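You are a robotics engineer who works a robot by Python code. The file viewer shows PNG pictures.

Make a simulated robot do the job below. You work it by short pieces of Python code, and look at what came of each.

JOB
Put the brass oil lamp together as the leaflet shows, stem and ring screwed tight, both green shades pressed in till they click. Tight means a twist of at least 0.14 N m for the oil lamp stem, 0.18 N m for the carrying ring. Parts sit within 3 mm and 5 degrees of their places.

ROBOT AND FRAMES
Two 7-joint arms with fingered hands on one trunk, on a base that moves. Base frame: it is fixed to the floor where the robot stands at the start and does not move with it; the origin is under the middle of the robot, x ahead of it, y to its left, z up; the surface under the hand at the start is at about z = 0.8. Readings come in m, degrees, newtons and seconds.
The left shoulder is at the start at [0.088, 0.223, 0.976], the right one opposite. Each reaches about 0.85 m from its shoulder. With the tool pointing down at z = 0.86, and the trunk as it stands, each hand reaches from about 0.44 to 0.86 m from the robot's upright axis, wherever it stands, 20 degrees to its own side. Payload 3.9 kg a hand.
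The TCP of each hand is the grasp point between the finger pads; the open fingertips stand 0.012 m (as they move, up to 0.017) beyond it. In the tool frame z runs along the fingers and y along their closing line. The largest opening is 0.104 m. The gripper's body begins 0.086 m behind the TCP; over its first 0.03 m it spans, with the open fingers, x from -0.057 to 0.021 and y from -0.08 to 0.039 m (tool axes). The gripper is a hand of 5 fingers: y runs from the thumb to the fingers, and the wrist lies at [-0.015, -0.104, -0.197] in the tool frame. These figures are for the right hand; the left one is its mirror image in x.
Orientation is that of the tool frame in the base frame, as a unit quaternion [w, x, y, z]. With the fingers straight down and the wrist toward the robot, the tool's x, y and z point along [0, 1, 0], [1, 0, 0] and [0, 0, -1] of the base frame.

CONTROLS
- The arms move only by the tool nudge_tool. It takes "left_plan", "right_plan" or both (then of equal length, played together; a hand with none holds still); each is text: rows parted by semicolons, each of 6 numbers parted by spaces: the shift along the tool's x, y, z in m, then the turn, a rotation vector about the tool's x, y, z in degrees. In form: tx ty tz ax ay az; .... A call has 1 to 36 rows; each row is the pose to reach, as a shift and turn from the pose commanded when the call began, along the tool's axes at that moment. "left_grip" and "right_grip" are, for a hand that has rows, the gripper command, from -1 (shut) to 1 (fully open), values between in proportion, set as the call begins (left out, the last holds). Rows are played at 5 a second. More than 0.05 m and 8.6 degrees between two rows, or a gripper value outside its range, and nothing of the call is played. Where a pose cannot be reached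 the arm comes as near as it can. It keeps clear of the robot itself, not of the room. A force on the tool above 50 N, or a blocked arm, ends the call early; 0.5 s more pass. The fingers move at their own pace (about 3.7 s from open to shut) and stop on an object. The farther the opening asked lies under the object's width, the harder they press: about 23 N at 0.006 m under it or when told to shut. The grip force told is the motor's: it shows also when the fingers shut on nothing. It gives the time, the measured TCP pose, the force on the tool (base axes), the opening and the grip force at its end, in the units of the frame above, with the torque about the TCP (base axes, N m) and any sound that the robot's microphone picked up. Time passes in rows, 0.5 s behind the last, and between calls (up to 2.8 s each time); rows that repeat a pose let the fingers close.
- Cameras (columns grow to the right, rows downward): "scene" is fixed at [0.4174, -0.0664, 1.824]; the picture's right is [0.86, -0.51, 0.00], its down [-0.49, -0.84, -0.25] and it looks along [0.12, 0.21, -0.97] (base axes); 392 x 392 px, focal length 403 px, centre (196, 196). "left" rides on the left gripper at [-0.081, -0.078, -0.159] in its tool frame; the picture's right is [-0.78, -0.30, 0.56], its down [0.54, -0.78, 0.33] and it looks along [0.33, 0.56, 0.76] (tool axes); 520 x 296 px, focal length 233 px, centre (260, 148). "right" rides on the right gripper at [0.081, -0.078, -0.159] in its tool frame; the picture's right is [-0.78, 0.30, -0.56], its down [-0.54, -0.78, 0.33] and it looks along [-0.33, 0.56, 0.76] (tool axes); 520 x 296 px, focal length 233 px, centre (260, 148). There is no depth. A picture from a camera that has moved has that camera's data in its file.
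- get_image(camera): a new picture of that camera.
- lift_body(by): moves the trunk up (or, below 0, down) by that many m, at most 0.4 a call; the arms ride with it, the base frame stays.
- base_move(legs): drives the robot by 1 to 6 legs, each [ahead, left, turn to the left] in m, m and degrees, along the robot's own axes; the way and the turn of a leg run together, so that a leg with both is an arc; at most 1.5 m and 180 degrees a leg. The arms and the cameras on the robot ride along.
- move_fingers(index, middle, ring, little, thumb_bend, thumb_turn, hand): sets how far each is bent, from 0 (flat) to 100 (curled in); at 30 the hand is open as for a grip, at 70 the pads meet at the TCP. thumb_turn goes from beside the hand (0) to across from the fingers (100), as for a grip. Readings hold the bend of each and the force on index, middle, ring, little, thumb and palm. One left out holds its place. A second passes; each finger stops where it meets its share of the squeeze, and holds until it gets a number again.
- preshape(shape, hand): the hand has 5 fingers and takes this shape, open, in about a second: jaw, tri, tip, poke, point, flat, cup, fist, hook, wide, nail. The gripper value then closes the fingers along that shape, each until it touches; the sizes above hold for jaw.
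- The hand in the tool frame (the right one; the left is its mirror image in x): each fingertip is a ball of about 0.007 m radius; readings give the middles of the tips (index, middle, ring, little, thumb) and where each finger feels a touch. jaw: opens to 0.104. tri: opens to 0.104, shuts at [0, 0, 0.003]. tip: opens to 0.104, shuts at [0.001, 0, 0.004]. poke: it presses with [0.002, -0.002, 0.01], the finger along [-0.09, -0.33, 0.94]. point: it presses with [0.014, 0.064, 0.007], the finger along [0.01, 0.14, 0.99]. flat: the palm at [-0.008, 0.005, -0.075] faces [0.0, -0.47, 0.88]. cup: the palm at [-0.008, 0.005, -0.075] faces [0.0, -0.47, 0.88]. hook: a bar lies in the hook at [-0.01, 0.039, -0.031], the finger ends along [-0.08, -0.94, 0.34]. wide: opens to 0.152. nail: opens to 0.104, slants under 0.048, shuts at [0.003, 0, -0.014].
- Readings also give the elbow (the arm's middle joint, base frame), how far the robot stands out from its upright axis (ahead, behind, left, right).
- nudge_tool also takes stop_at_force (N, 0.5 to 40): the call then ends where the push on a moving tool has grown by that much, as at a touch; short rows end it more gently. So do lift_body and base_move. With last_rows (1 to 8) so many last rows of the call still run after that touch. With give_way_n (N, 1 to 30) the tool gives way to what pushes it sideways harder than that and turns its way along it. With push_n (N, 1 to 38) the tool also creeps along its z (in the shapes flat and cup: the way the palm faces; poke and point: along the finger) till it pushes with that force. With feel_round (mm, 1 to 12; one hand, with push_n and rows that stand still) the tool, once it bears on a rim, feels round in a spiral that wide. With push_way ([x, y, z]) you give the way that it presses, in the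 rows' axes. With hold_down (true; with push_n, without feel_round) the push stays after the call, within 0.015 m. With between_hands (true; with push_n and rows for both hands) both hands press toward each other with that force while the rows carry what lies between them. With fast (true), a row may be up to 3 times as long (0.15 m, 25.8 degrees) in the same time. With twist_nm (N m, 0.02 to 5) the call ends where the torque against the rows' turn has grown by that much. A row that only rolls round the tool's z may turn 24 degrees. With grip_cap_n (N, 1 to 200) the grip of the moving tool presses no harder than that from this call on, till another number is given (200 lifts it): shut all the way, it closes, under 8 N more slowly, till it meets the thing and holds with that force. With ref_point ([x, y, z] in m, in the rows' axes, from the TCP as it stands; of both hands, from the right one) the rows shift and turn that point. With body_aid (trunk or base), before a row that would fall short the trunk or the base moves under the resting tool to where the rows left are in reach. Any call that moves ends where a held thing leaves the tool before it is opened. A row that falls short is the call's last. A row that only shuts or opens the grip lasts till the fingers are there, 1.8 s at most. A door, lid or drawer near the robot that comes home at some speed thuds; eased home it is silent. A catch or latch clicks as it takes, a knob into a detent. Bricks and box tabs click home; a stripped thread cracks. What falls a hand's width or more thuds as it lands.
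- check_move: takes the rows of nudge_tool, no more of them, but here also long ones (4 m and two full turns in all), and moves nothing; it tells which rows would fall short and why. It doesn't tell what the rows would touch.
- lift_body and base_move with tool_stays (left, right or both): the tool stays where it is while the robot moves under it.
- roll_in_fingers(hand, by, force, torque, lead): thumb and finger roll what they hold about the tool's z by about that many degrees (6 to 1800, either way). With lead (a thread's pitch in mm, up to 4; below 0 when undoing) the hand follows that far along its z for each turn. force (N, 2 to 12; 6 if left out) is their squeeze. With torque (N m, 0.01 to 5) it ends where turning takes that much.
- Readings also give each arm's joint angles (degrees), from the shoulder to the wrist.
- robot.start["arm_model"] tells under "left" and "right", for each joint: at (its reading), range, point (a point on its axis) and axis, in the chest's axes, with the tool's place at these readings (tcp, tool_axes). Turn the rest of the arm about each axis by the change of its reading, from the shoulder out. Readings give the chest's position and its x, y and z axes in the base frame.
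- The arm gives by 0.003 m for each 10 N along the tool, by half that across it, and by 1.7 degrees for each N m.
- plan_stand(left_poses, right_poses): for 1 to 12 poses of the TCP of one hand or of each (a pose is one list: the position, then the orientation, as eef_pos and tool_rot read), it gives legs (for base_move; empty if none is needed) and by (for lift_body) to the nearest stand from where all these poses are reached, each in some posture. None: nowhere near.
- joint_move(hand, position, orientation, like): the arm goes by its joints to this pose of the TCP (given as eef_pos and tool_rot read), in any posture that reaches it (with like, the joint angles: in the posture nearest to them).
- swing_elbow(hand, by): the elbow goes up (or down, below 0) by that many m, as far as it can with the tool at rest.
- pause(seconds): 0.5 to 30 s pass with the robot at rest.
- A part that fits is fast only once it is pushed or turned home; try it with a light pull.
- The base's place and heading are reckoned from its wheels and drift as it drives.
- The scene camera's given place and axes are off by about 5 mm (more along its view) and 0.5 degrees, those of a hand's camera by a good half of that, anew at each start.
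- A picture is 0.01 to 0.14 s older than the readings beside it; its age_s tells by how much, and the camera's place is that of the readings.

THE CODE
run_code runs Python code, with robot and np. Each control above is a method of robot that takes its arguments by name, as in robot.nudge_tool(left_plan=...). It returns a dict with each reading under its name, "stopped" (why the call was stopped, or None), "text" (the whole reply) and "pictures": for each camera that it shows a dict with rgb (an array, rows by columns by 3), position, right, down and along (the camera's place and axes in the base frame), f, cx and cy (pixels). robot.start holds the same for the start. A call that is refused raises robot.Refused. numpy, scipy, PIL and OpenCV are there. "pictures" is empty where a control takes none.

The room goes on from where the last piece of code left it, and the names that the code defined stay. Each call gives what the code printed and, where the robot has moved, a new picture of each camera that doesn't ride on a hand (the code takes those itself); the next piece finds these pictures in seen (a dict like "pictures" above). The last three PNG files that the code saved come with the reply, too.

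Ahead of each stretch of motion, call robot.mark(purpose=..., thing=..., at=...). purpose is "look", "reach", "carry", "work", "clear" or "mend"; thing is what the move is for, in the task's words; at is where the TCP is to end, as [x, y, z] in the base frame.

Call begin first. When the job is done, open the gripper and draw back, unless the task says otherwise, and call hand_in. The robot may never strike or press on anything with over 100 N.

Request:
begin()

```text
The code runs in /workdir/runs/start0.
t: 0.0
left_eef_pos: [0.5158, 0.2596, 1.1322]
left_tool_rot: [0.0, 0.707, 0.707, -0.001]
left_contact_force: [-0.1, 0.3, -0.2]
left_torque: [0.0, 0.0, -0.03]
left_gripper_width: 0.1035
left_grasp_force: 0.0
left_shape: jaw
left_bend: [30.0, 30.0, 30.0, 30.0, 30.0, 97.0]
left_finger forces: [0.0, 0.0, 0.1, 0.0, 0.0, 0.0]
left_fingertips: [[-0.0053, 0.0583, 0.0036], [0.0111, 0.0591, 0.0037], [0.0281, 0.0597, 0.0], [0.043, 0.0577, -0.019], [0.0004, -0.0595, 0.0021]]
left_joint angles: [132.3, 43.4, -56.7, 88.0, 80.5, -115.3, 40.2]
left_elbow: [0.308, 0.4356, 1.0969]
right_eef_pos: [0.493, -0.1463, 1.1139]
right_tool_rot: [0.0, 0.707, 0.707, 0.0]
right_contact_force: [1.0, -0.9, 0.6]
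right_torque: [0.01, 0.02, 0.01]
right_gripper_width: 0.1034
right_grasp_force: 0.0
right_shape: jaw
right_bend: [30.0, 30.0, 30.0, 30.0, 30.0, 97.0]
right_finger forces: [0.0, 0.0, 0.1, 0.0, 0.0, 0.0]
right_fingertips: [[0.0052, 0.058, 0.003], [-0.0105, 0.058, 0.0042], [-0.0271, 0.0587, 0.0002], [-0.0429, 0.0567, -0.0191], [0.0002, -0.0594, 0.0018]]
right_joint angles: [133.2, 33.0, -59.8, 95.5, -96.4, 115.3, -121.2]
right_elbow: [0.3336, -0.3859, 1.1175]
trunk travel left (down, up): [-0.111, 0.28]
robot x, y, heading: [-0.0025, -0.0011, -0.2]
stands out: [0.592, 0.443, 0.516, 0.465]
chest position: [0.0519, 0.0008, 0.9856]
chest axes: [[0.961, -0.0001, -0.2766], [0.0, 1.0, -0.0005], [0.2766, 0.0004, 0.961]]
at 0 s; pictures: scene
```

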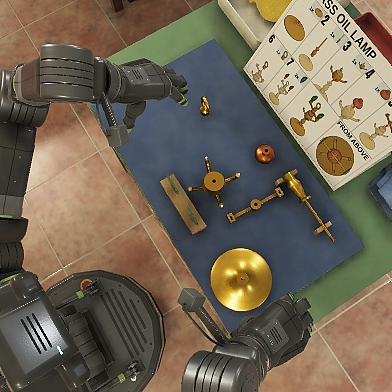

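```python
from PIL import Image
import numpy as np
print(robot.start.keys())
P={}
for c in ['scene','left','right']:
    r=robot.get_image(camera=c)
    p=r['pictures'][c]; P[c]=p
    print(c,{k:v for k,v in p.items() if k!='rgb'})
    im=Image.fromarray(p['rgb'])
    s=4 if c=='scene' else 3
    im.resize((im.width*s,im.height*s),Image.LANCZOS).save(f'{c}0.png')
print(robot.start['arm_model'])
```

```text
dict_keys(['stopped', 'text', 't', 'left_eef_pos', 'left_tool_rot', 'left_contact_force', 'left_torque', 'left_gripper_width', 'left_grasp_force', 'left_shape', 'left_bend', 'left_finger forces', 'left_fingertips', 'left_joint angles', 'left_elbow', 'right_eef_pos', 'right_tool_rot', 'right_contact_force', 'right_torque', 'right_gripper_width', 'right_grasp_force', 'right_shape', 'right_bend', 'right_finger forces', 'right_fingertips', 'right_joint angles', 'right_elbow', 'trunk travel left (down, up)', 'robot x, y, heading', 'stands out', 'chest position', 'chest axes', 'pictures', 'arm_model'])
scene {'position': array([ 0.4174, -0.0664,  1.824 ]), 'right': array([ 0.8619, -0.5071,  0.    ]), 'down': array([-0.4916, -0.8356, -0.2452]), 'along': array([ 0.1243,  0.2113, -0.9695]), 'f': 402.9, 'cx': 196.0, 'cy': 196.0, 'age_s': 0.028}
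left {'position': array([0.4379, 0.1793, 1.2921]), 'right': array([-0.298 , -0.7774, -0.5539]), 'down': array([-0.7766,  0.5348, -0.3329]), 'along': array([ 0.555 ,  0.3309, -0.7632]), 'f': 233.1, 'cx': 260.0, 'cy': 148.0, 'age_s': 0.02}
right {'position': array([ 0.416 , -0.0657,  1.2735]), 'right': array([ 0.298 , -0.7753,  0.557 ]), 'down': array([-0.7774, -0.5357, -0.3298]), 'along': array([ 0.554 , -0.3348, -0.7622]), 'f': 233.1, 'cx': 260.0, 'cy': 148.0, 'age_s': 0.047}
{'left': {'at': [132.26, 43.39, -56.69, 87.99, 80.47, -115.33, 40.18], 'range': [[-66.0, 170.0], [-23.0, 147.0], [-147.0, 147.0], [2.0, 144.0], [-164.0, 164.0], [-115.0, 115.0], [-172.0, 172.0]], 'point': [[0.0372, 0.1531, 0.0002], [0.0372, 0.2226, 0.0002], [0.0899, 0.2901, 0.0484], [0.214, 0.4355, 0.1767], [0.2317, 0.3932, 0.2643], [0.2466, 0.2733, 0.4306], [0.2905, 0.2733, 0.3976]], 'axis': [[0.0001, -1.0, -0.0004], [-0.6745, -0.0004, 0.7383], [-0.5364, -0.6869, -0.4904], [0.8423, -0.3988, -0.3627], [-0.0723, 0.5831, -0.8092], [-0.3874, -0.764, -0.516], [-0.7997, 0.0001, 0.6003]], 'slides': [False, False, False, False, False, False, False], 'tcp': [0.4016, 0.2583, 0.2701], 'tool_axes': [[0.0, 1.0, -0.0001], [0.9608, 0.0, 0.2774], [0.2774, -0.0001, -0.9608]]}, 'right': {'at': [133.24, 33.05, -59.84, 95.48, -96.42, 115.27, -121.2], 'range': [[-66.0, 170.0], [-23.0, 147.0], [-147.0, 147.0], [2.0, 144.0], [-164.0, 164.0], [-115.0, 115.0], [-172.0, 172.0]], 'point': [[0.0373, -0.154, 0.0], [0.0373, -0.2235, 0.0], [0.0971, -0.2771, 0.0566], [0.2368, -0.3877, 0.2024], [0.243, -0.3223, 0.2762], [0.2305, -0.1633, 0.406], [0.2745, -0.1633, 0.373]], 'axis': [[0.0001, -1.0, -0.0004], [0.687, 0.0004, -0.7267], [0.6092, -0.5455, 0.5756], [-0.793, -0.4214, 0.4399], [-0.0607, 0.7732, 0.6312], [-0.5136, 0.518, -0.684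], [0.7999, 0.0006, -0.6002]], 'slides': [False, False, False, False, False, False, False], 'tcp': [0.3856, -0.1482, 0.2455], 'tool_axes': [[-0.0005, 1.0, 0.0004], [0.9607, 0.0004, 0.2776], [0.2776, 0.0005, -0.9607]]}}
at 0 s; pictures: scene0.png, left0.png, right0.png
```

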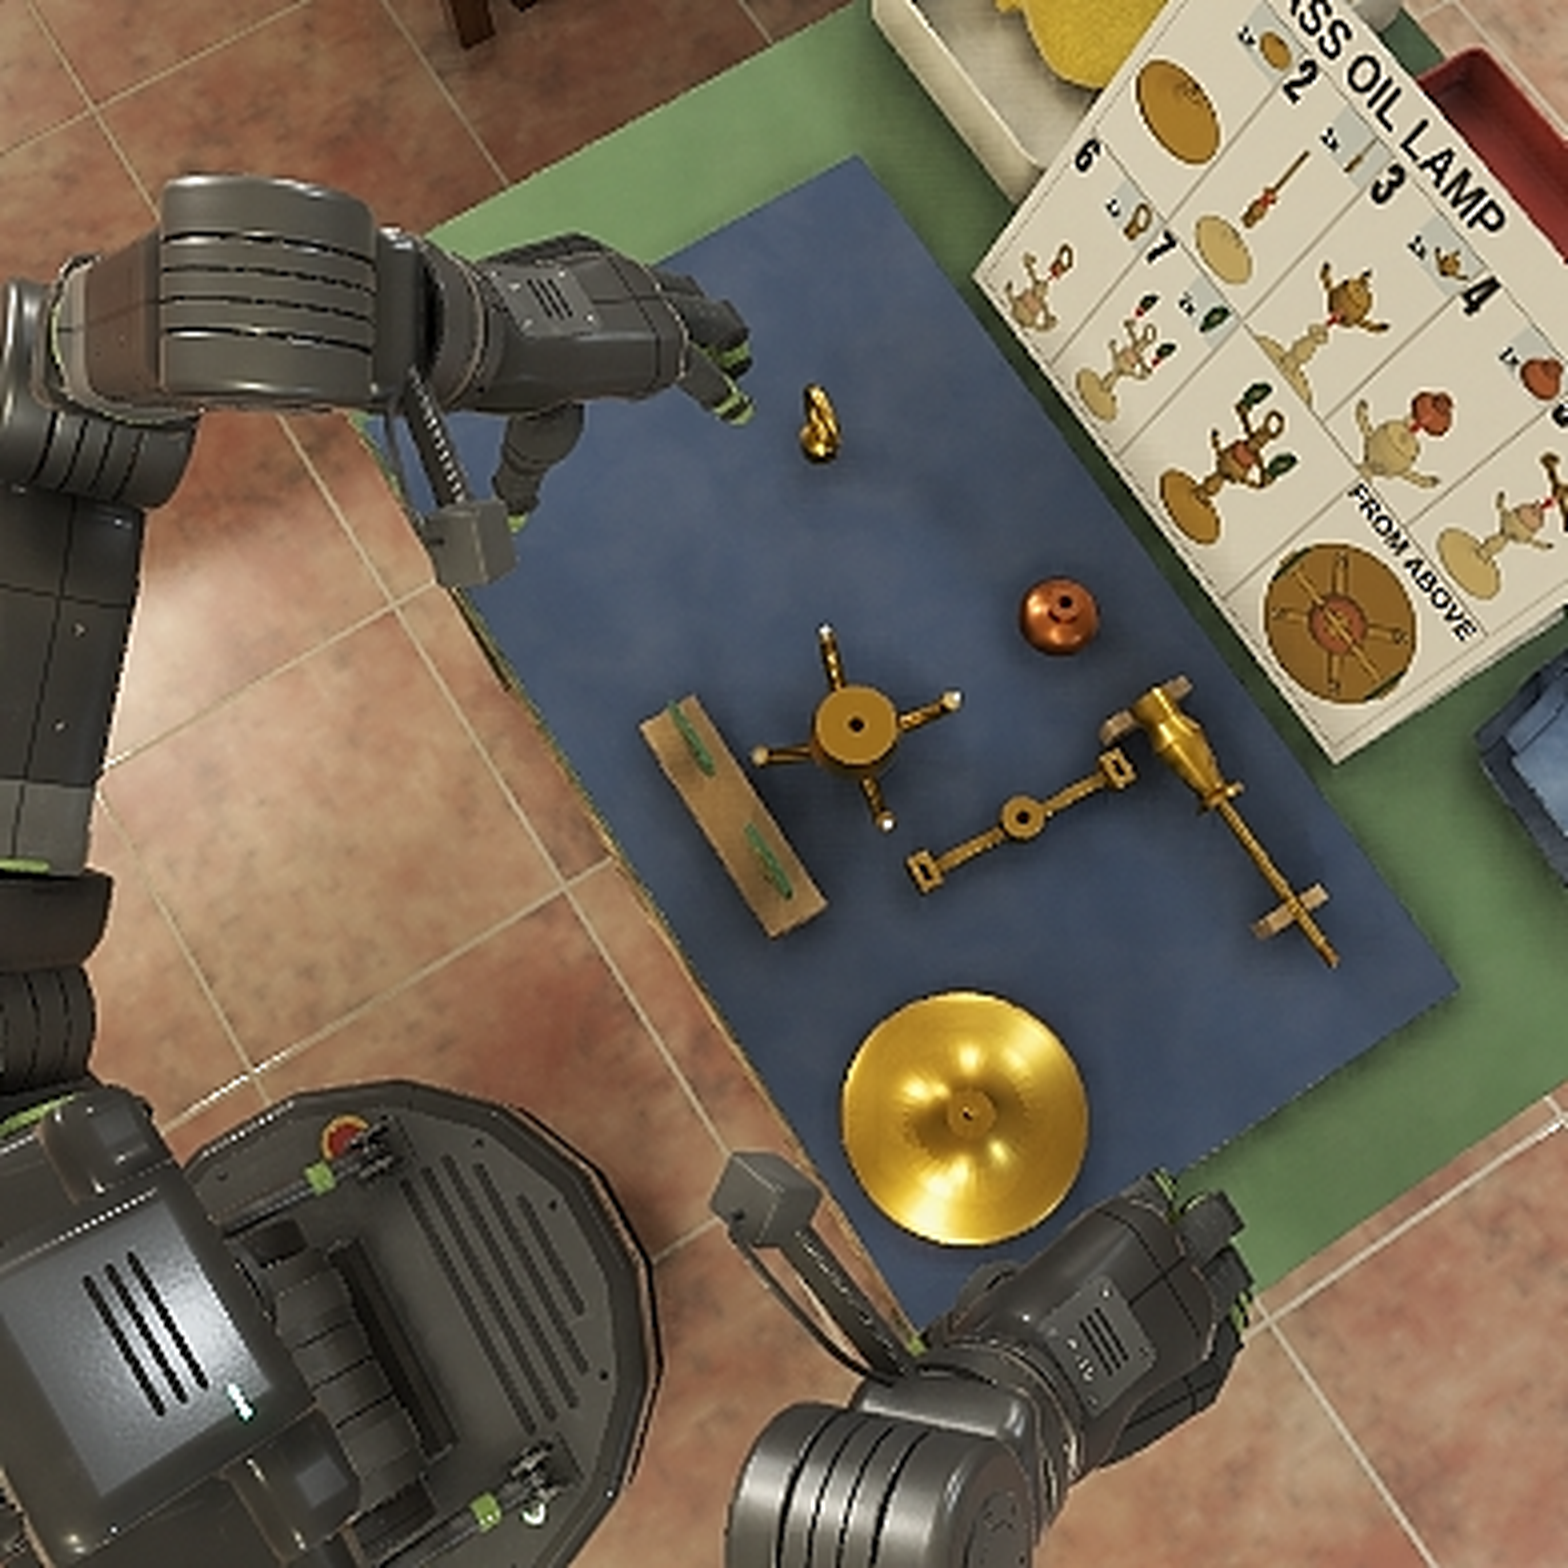

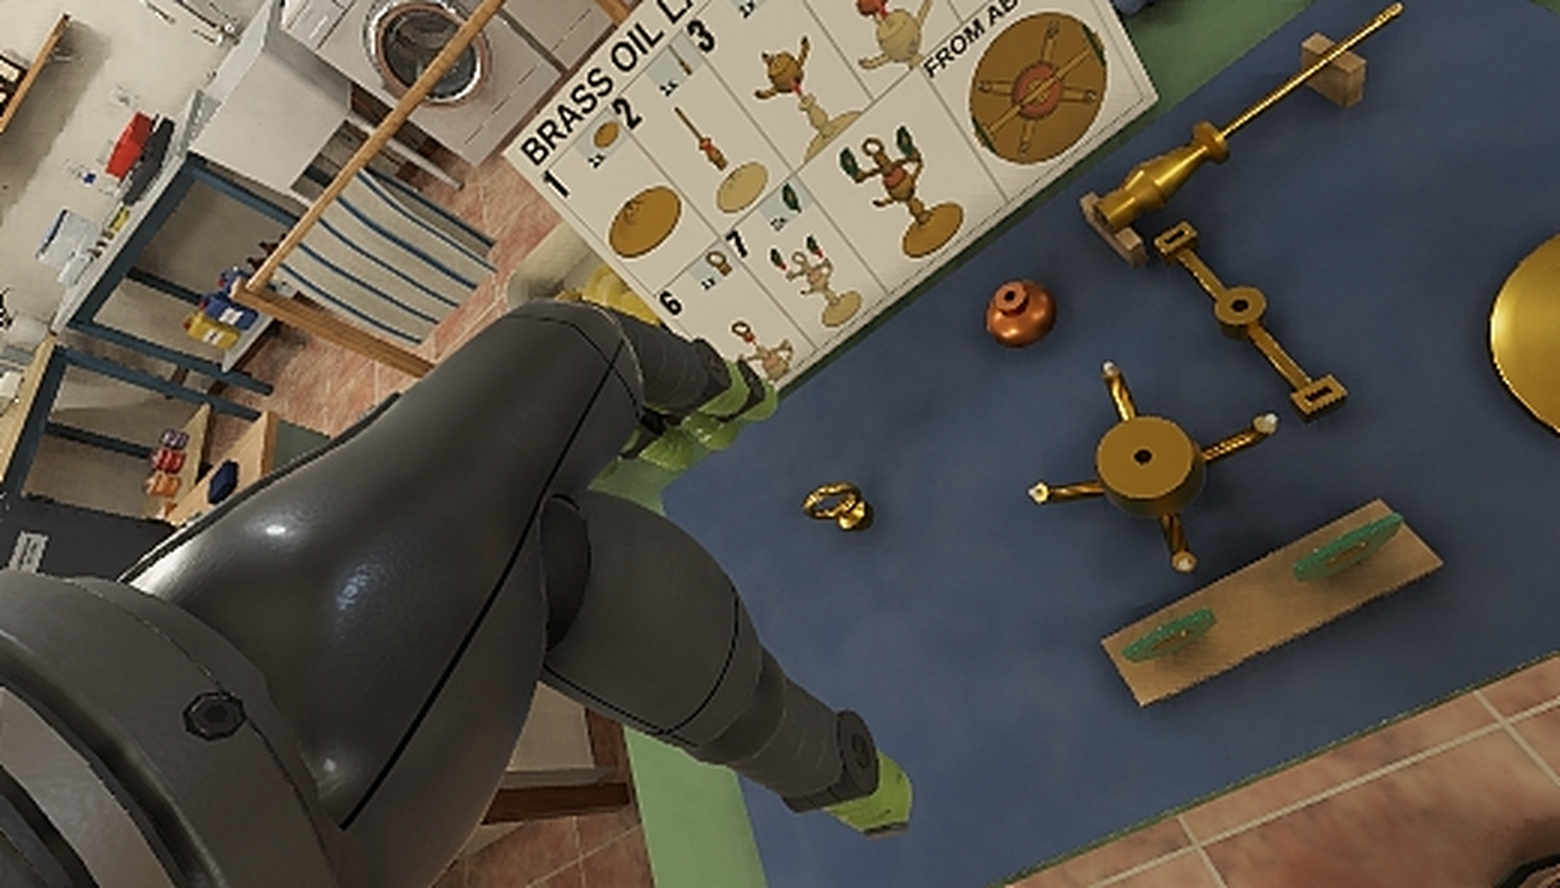

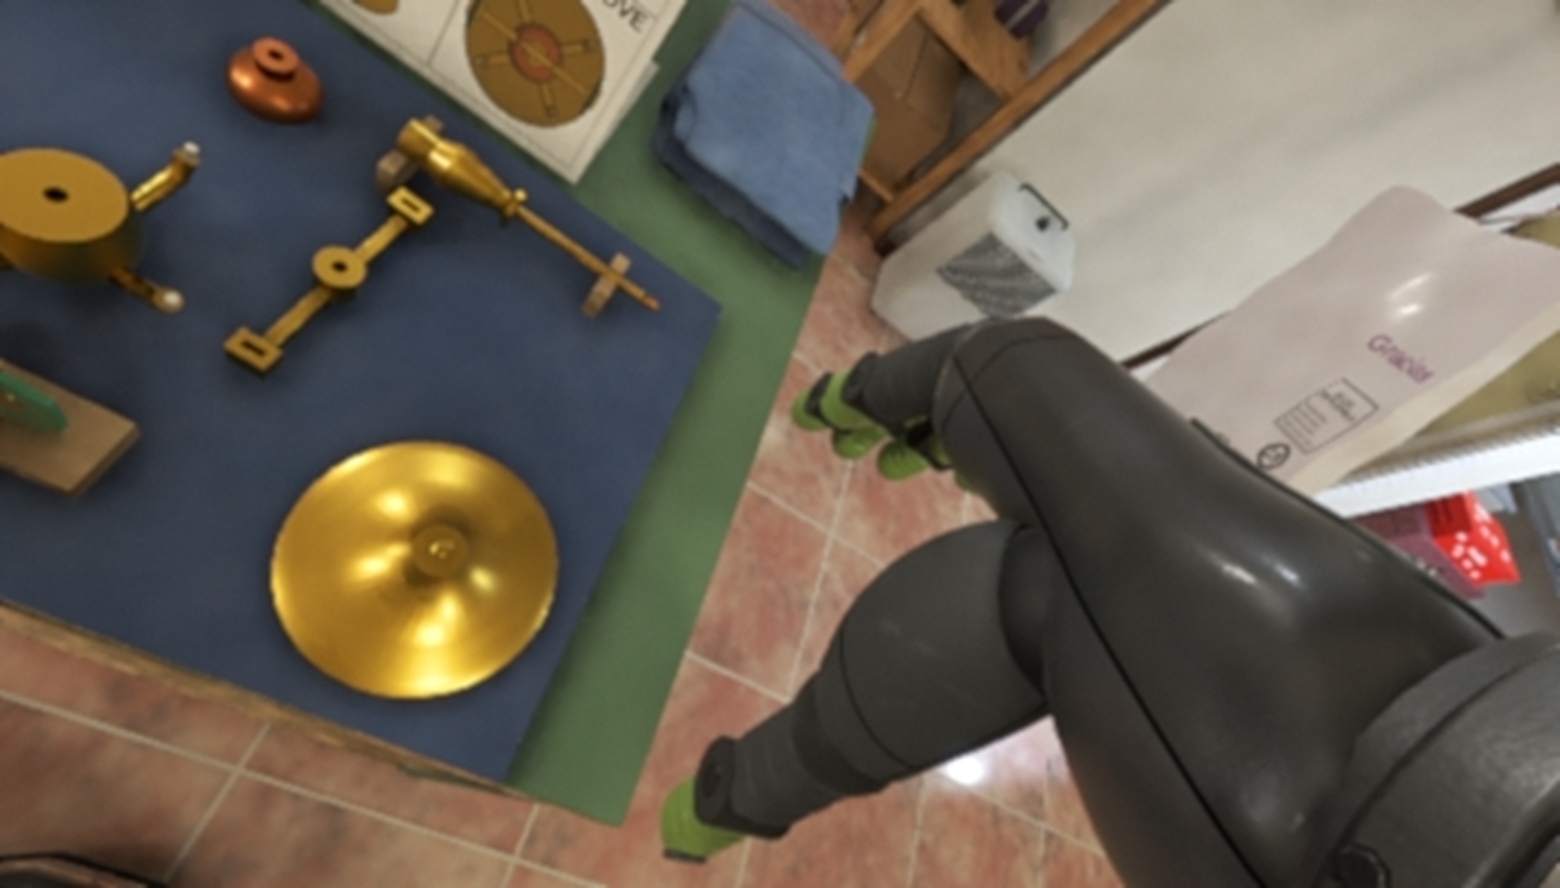

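```python
import cv2
def avg(c,n=8):
    ims=[];
    for i in range(n):
        p=robot.get_image(camera=c)['pictures'][c]; ims.append(p['rgb'].astype(np.float32))
    p=dict(p); p['rgb']=np.clip(np.mean(ims,0),0,255).astype(np.uint8); return p
def crop(p,x0,y0,x1,y1,s,name,grid=0):
    im=Image.fromarray(p['rgb']).crop((x0,y0,x1,y1)).resize(((x1-x0)*s,(y1-y0)*s),Image.BICUBIC)
    a=np.array(im)
    if grid:
        for x in range((x0//grid+1)*grid,x1,grid):
            cv2.line(a,((x-x0)*s,0),((x-x0)*s,10),(255,255,255),1); cv2.putText(a,str(x),((x-x0)*s+2,22),0,0.4,(255,255,255),1)
        for y in range((y0//grid+1)*grid,y1,grid):
            cv2.line(a,(0,(y-y0)*s),(10,(y-y0)*s),(255,255,255),1); cv2.putText(a,str(y),(12,(y-y0)*s+4),0,0.4,(255,255,255),1)
        for x in range((x0//grid+1)*grid,x1,grid):
            for y in range((y0//grid+1)*grid,y1,grid):
                cv2.circle(a,((x-x0)*s,(y-y0)*s),1,(255,255,255),-1)
    Image.fromarray(a).save(name)
S0=avg('scene');L0=avg('left');R0=avg('right')
# rectify leaflet
def rect(p,src,name,W=1500,H=1000):
    M=cv2.getPerspectiveTransform(np.float32(src),np.float32([[0,0],[W,0],[W,H],[0,H]]))
    Image.fromarray(cv2.warpPerspective(p['rgb'],M,(W,H),flags=cv2.INTER_CUBIC)).save(name)
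im=Image.fromarray(S0['rgb']).crop((220,0,392,200)).resize((172*7,200*7),Image.BICUBIC).rotate(52,expand=True,resample=Image.BICUBIC); im.save('a.png')
im=Image.fromarray(L0['rgb']).crop((160,0,392,140)).resize((232*7,140*7),Image.BICUBIC).rotate(-38,expand=True,resample=Image.BICUBIC); im.save('b.png')
```

```text
at 0 s; pictures: a.png, b.png
```

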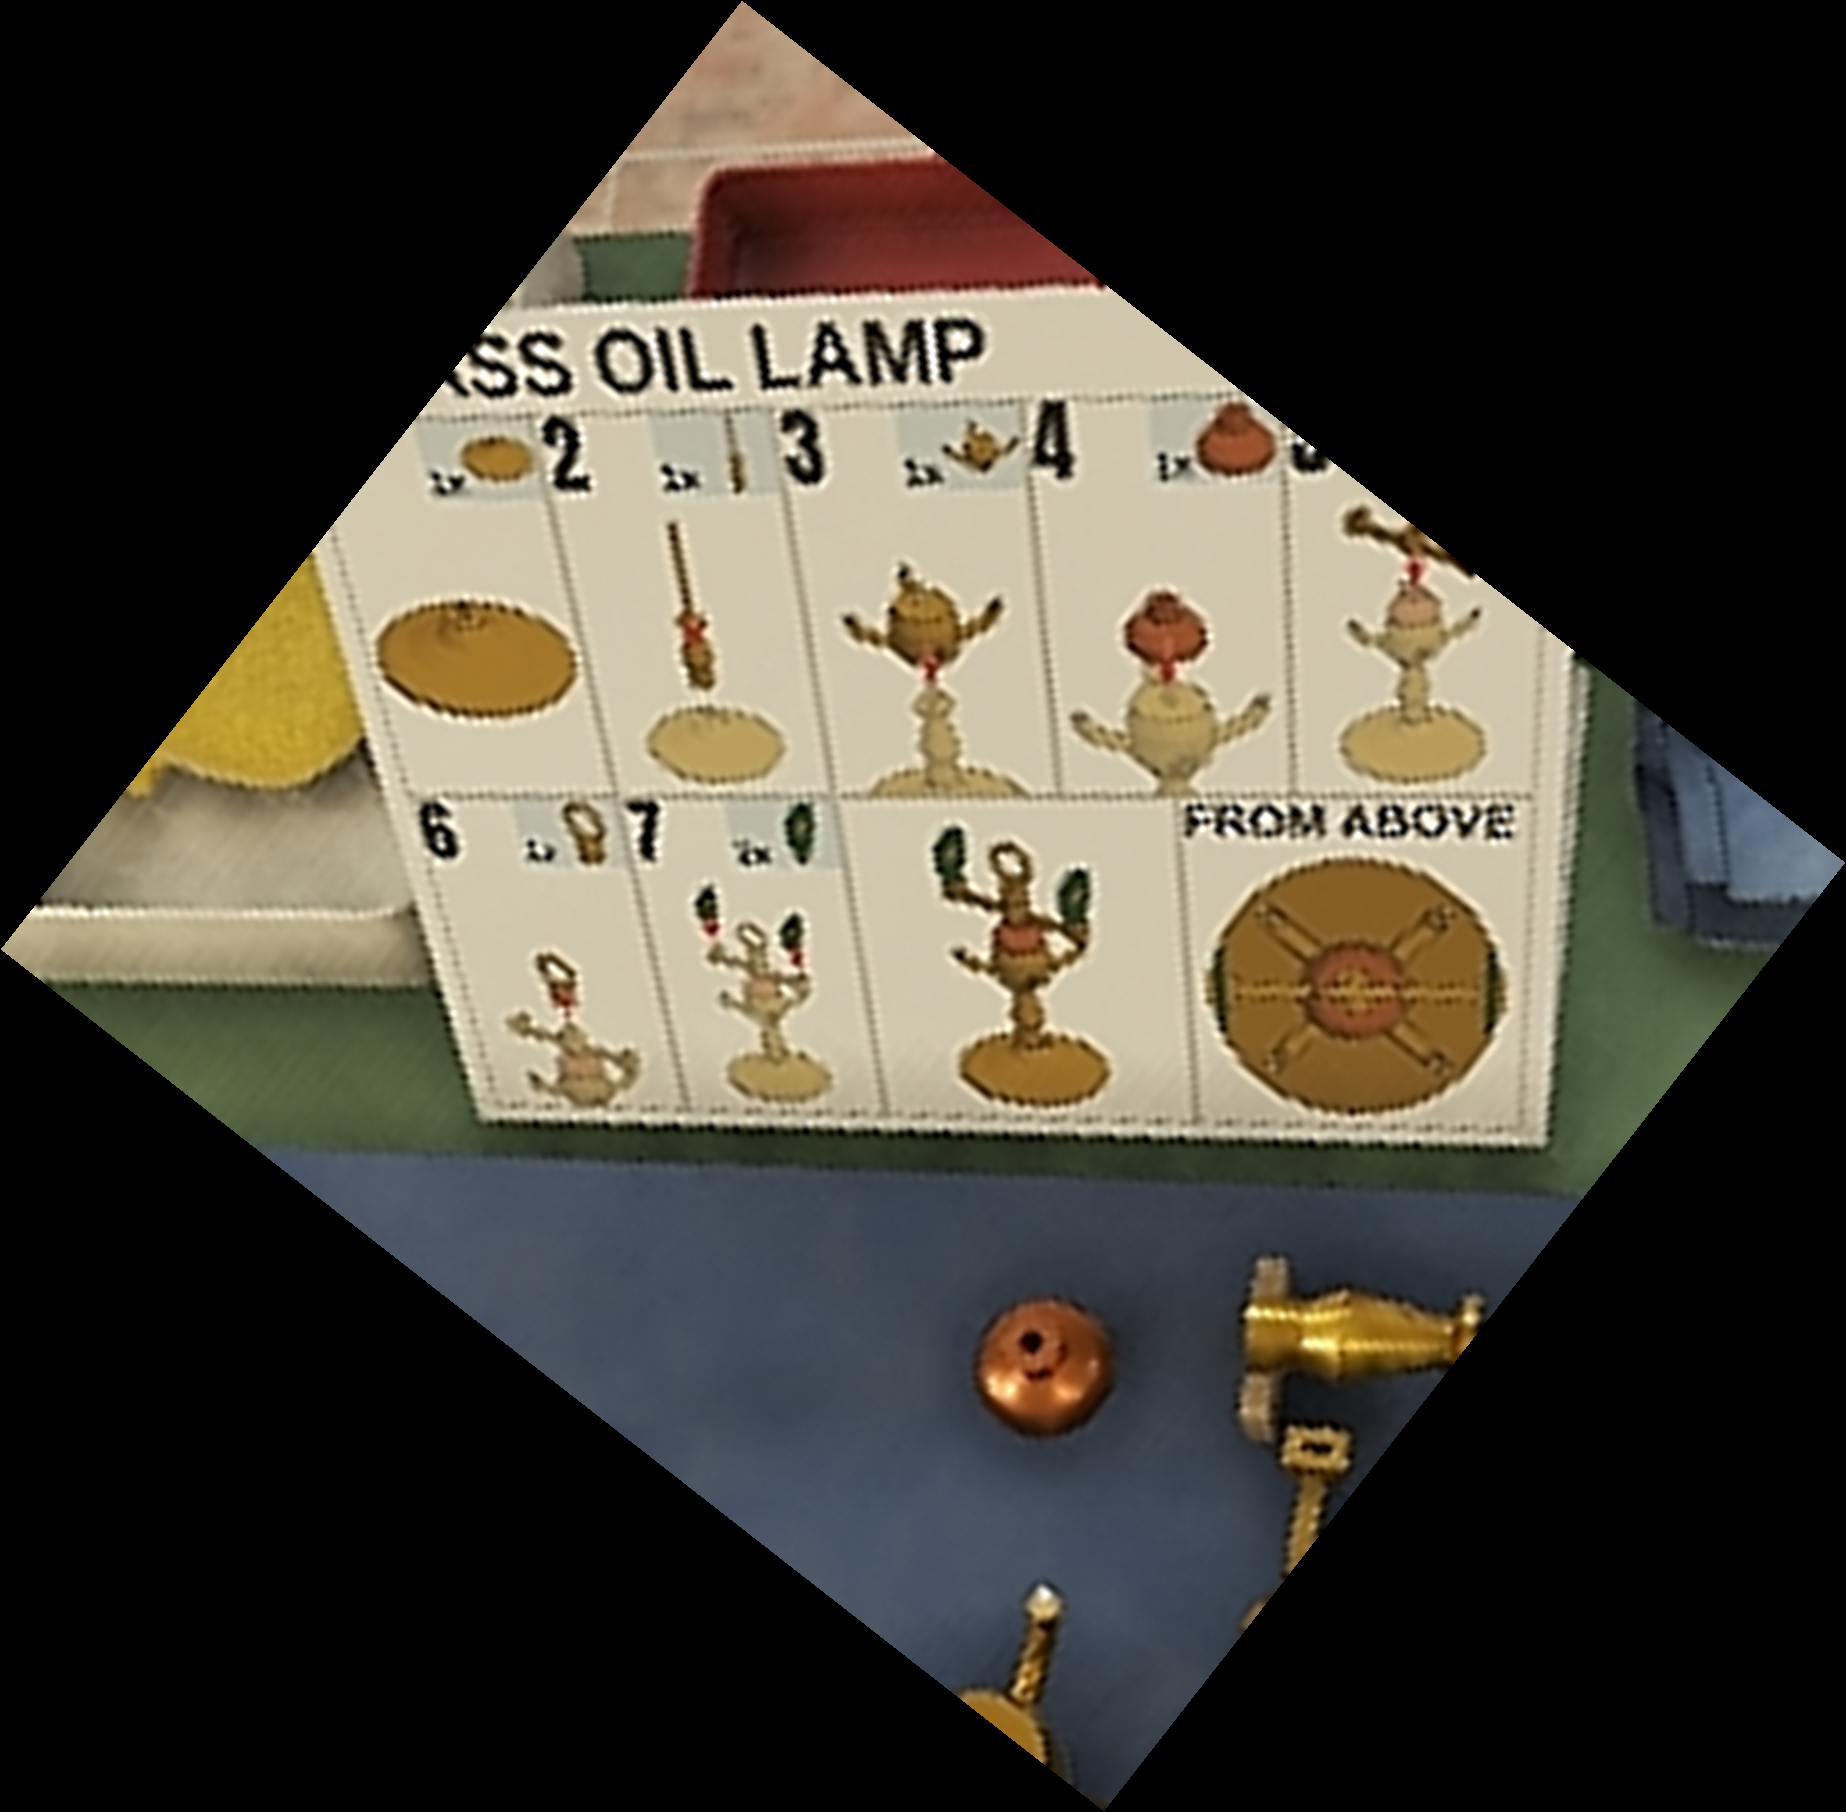

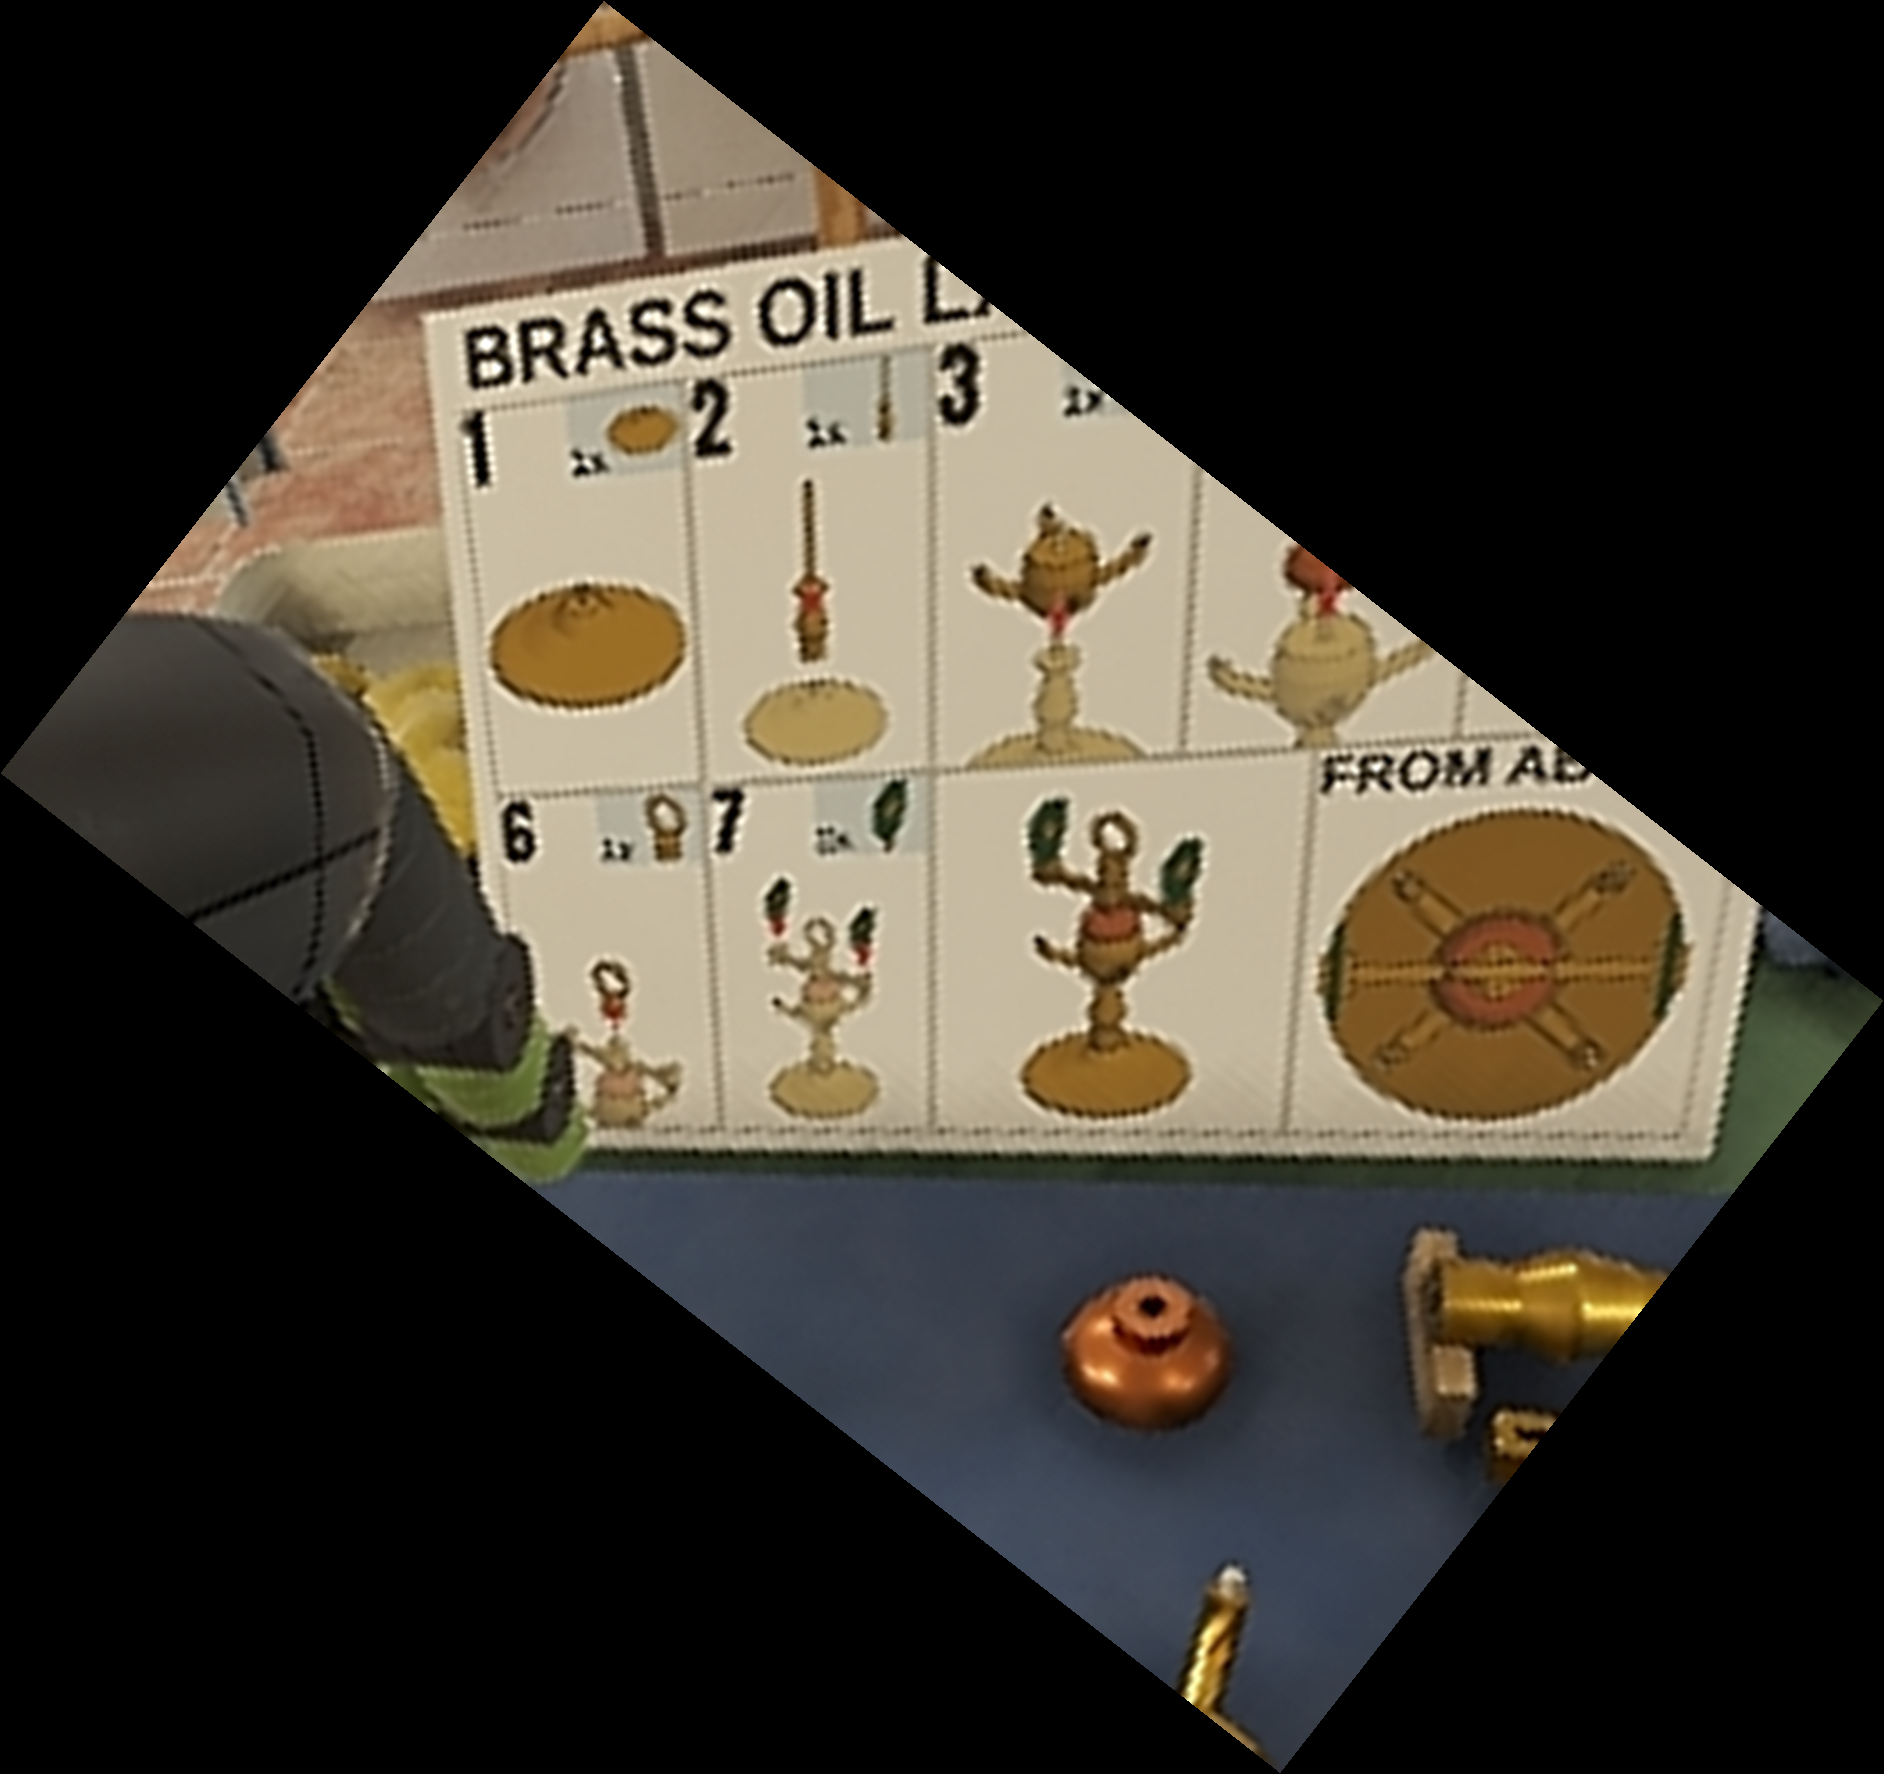

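```python
crop(S0,150,80,350,320,7,'a.png',10)
crop(L0,255,0,520,250,7,'b.png',10)
crop(R0,0,0,250,250,7,'c.png',10)
```

```text
at 0 s; pictures: a.png, b.png, c.png
```

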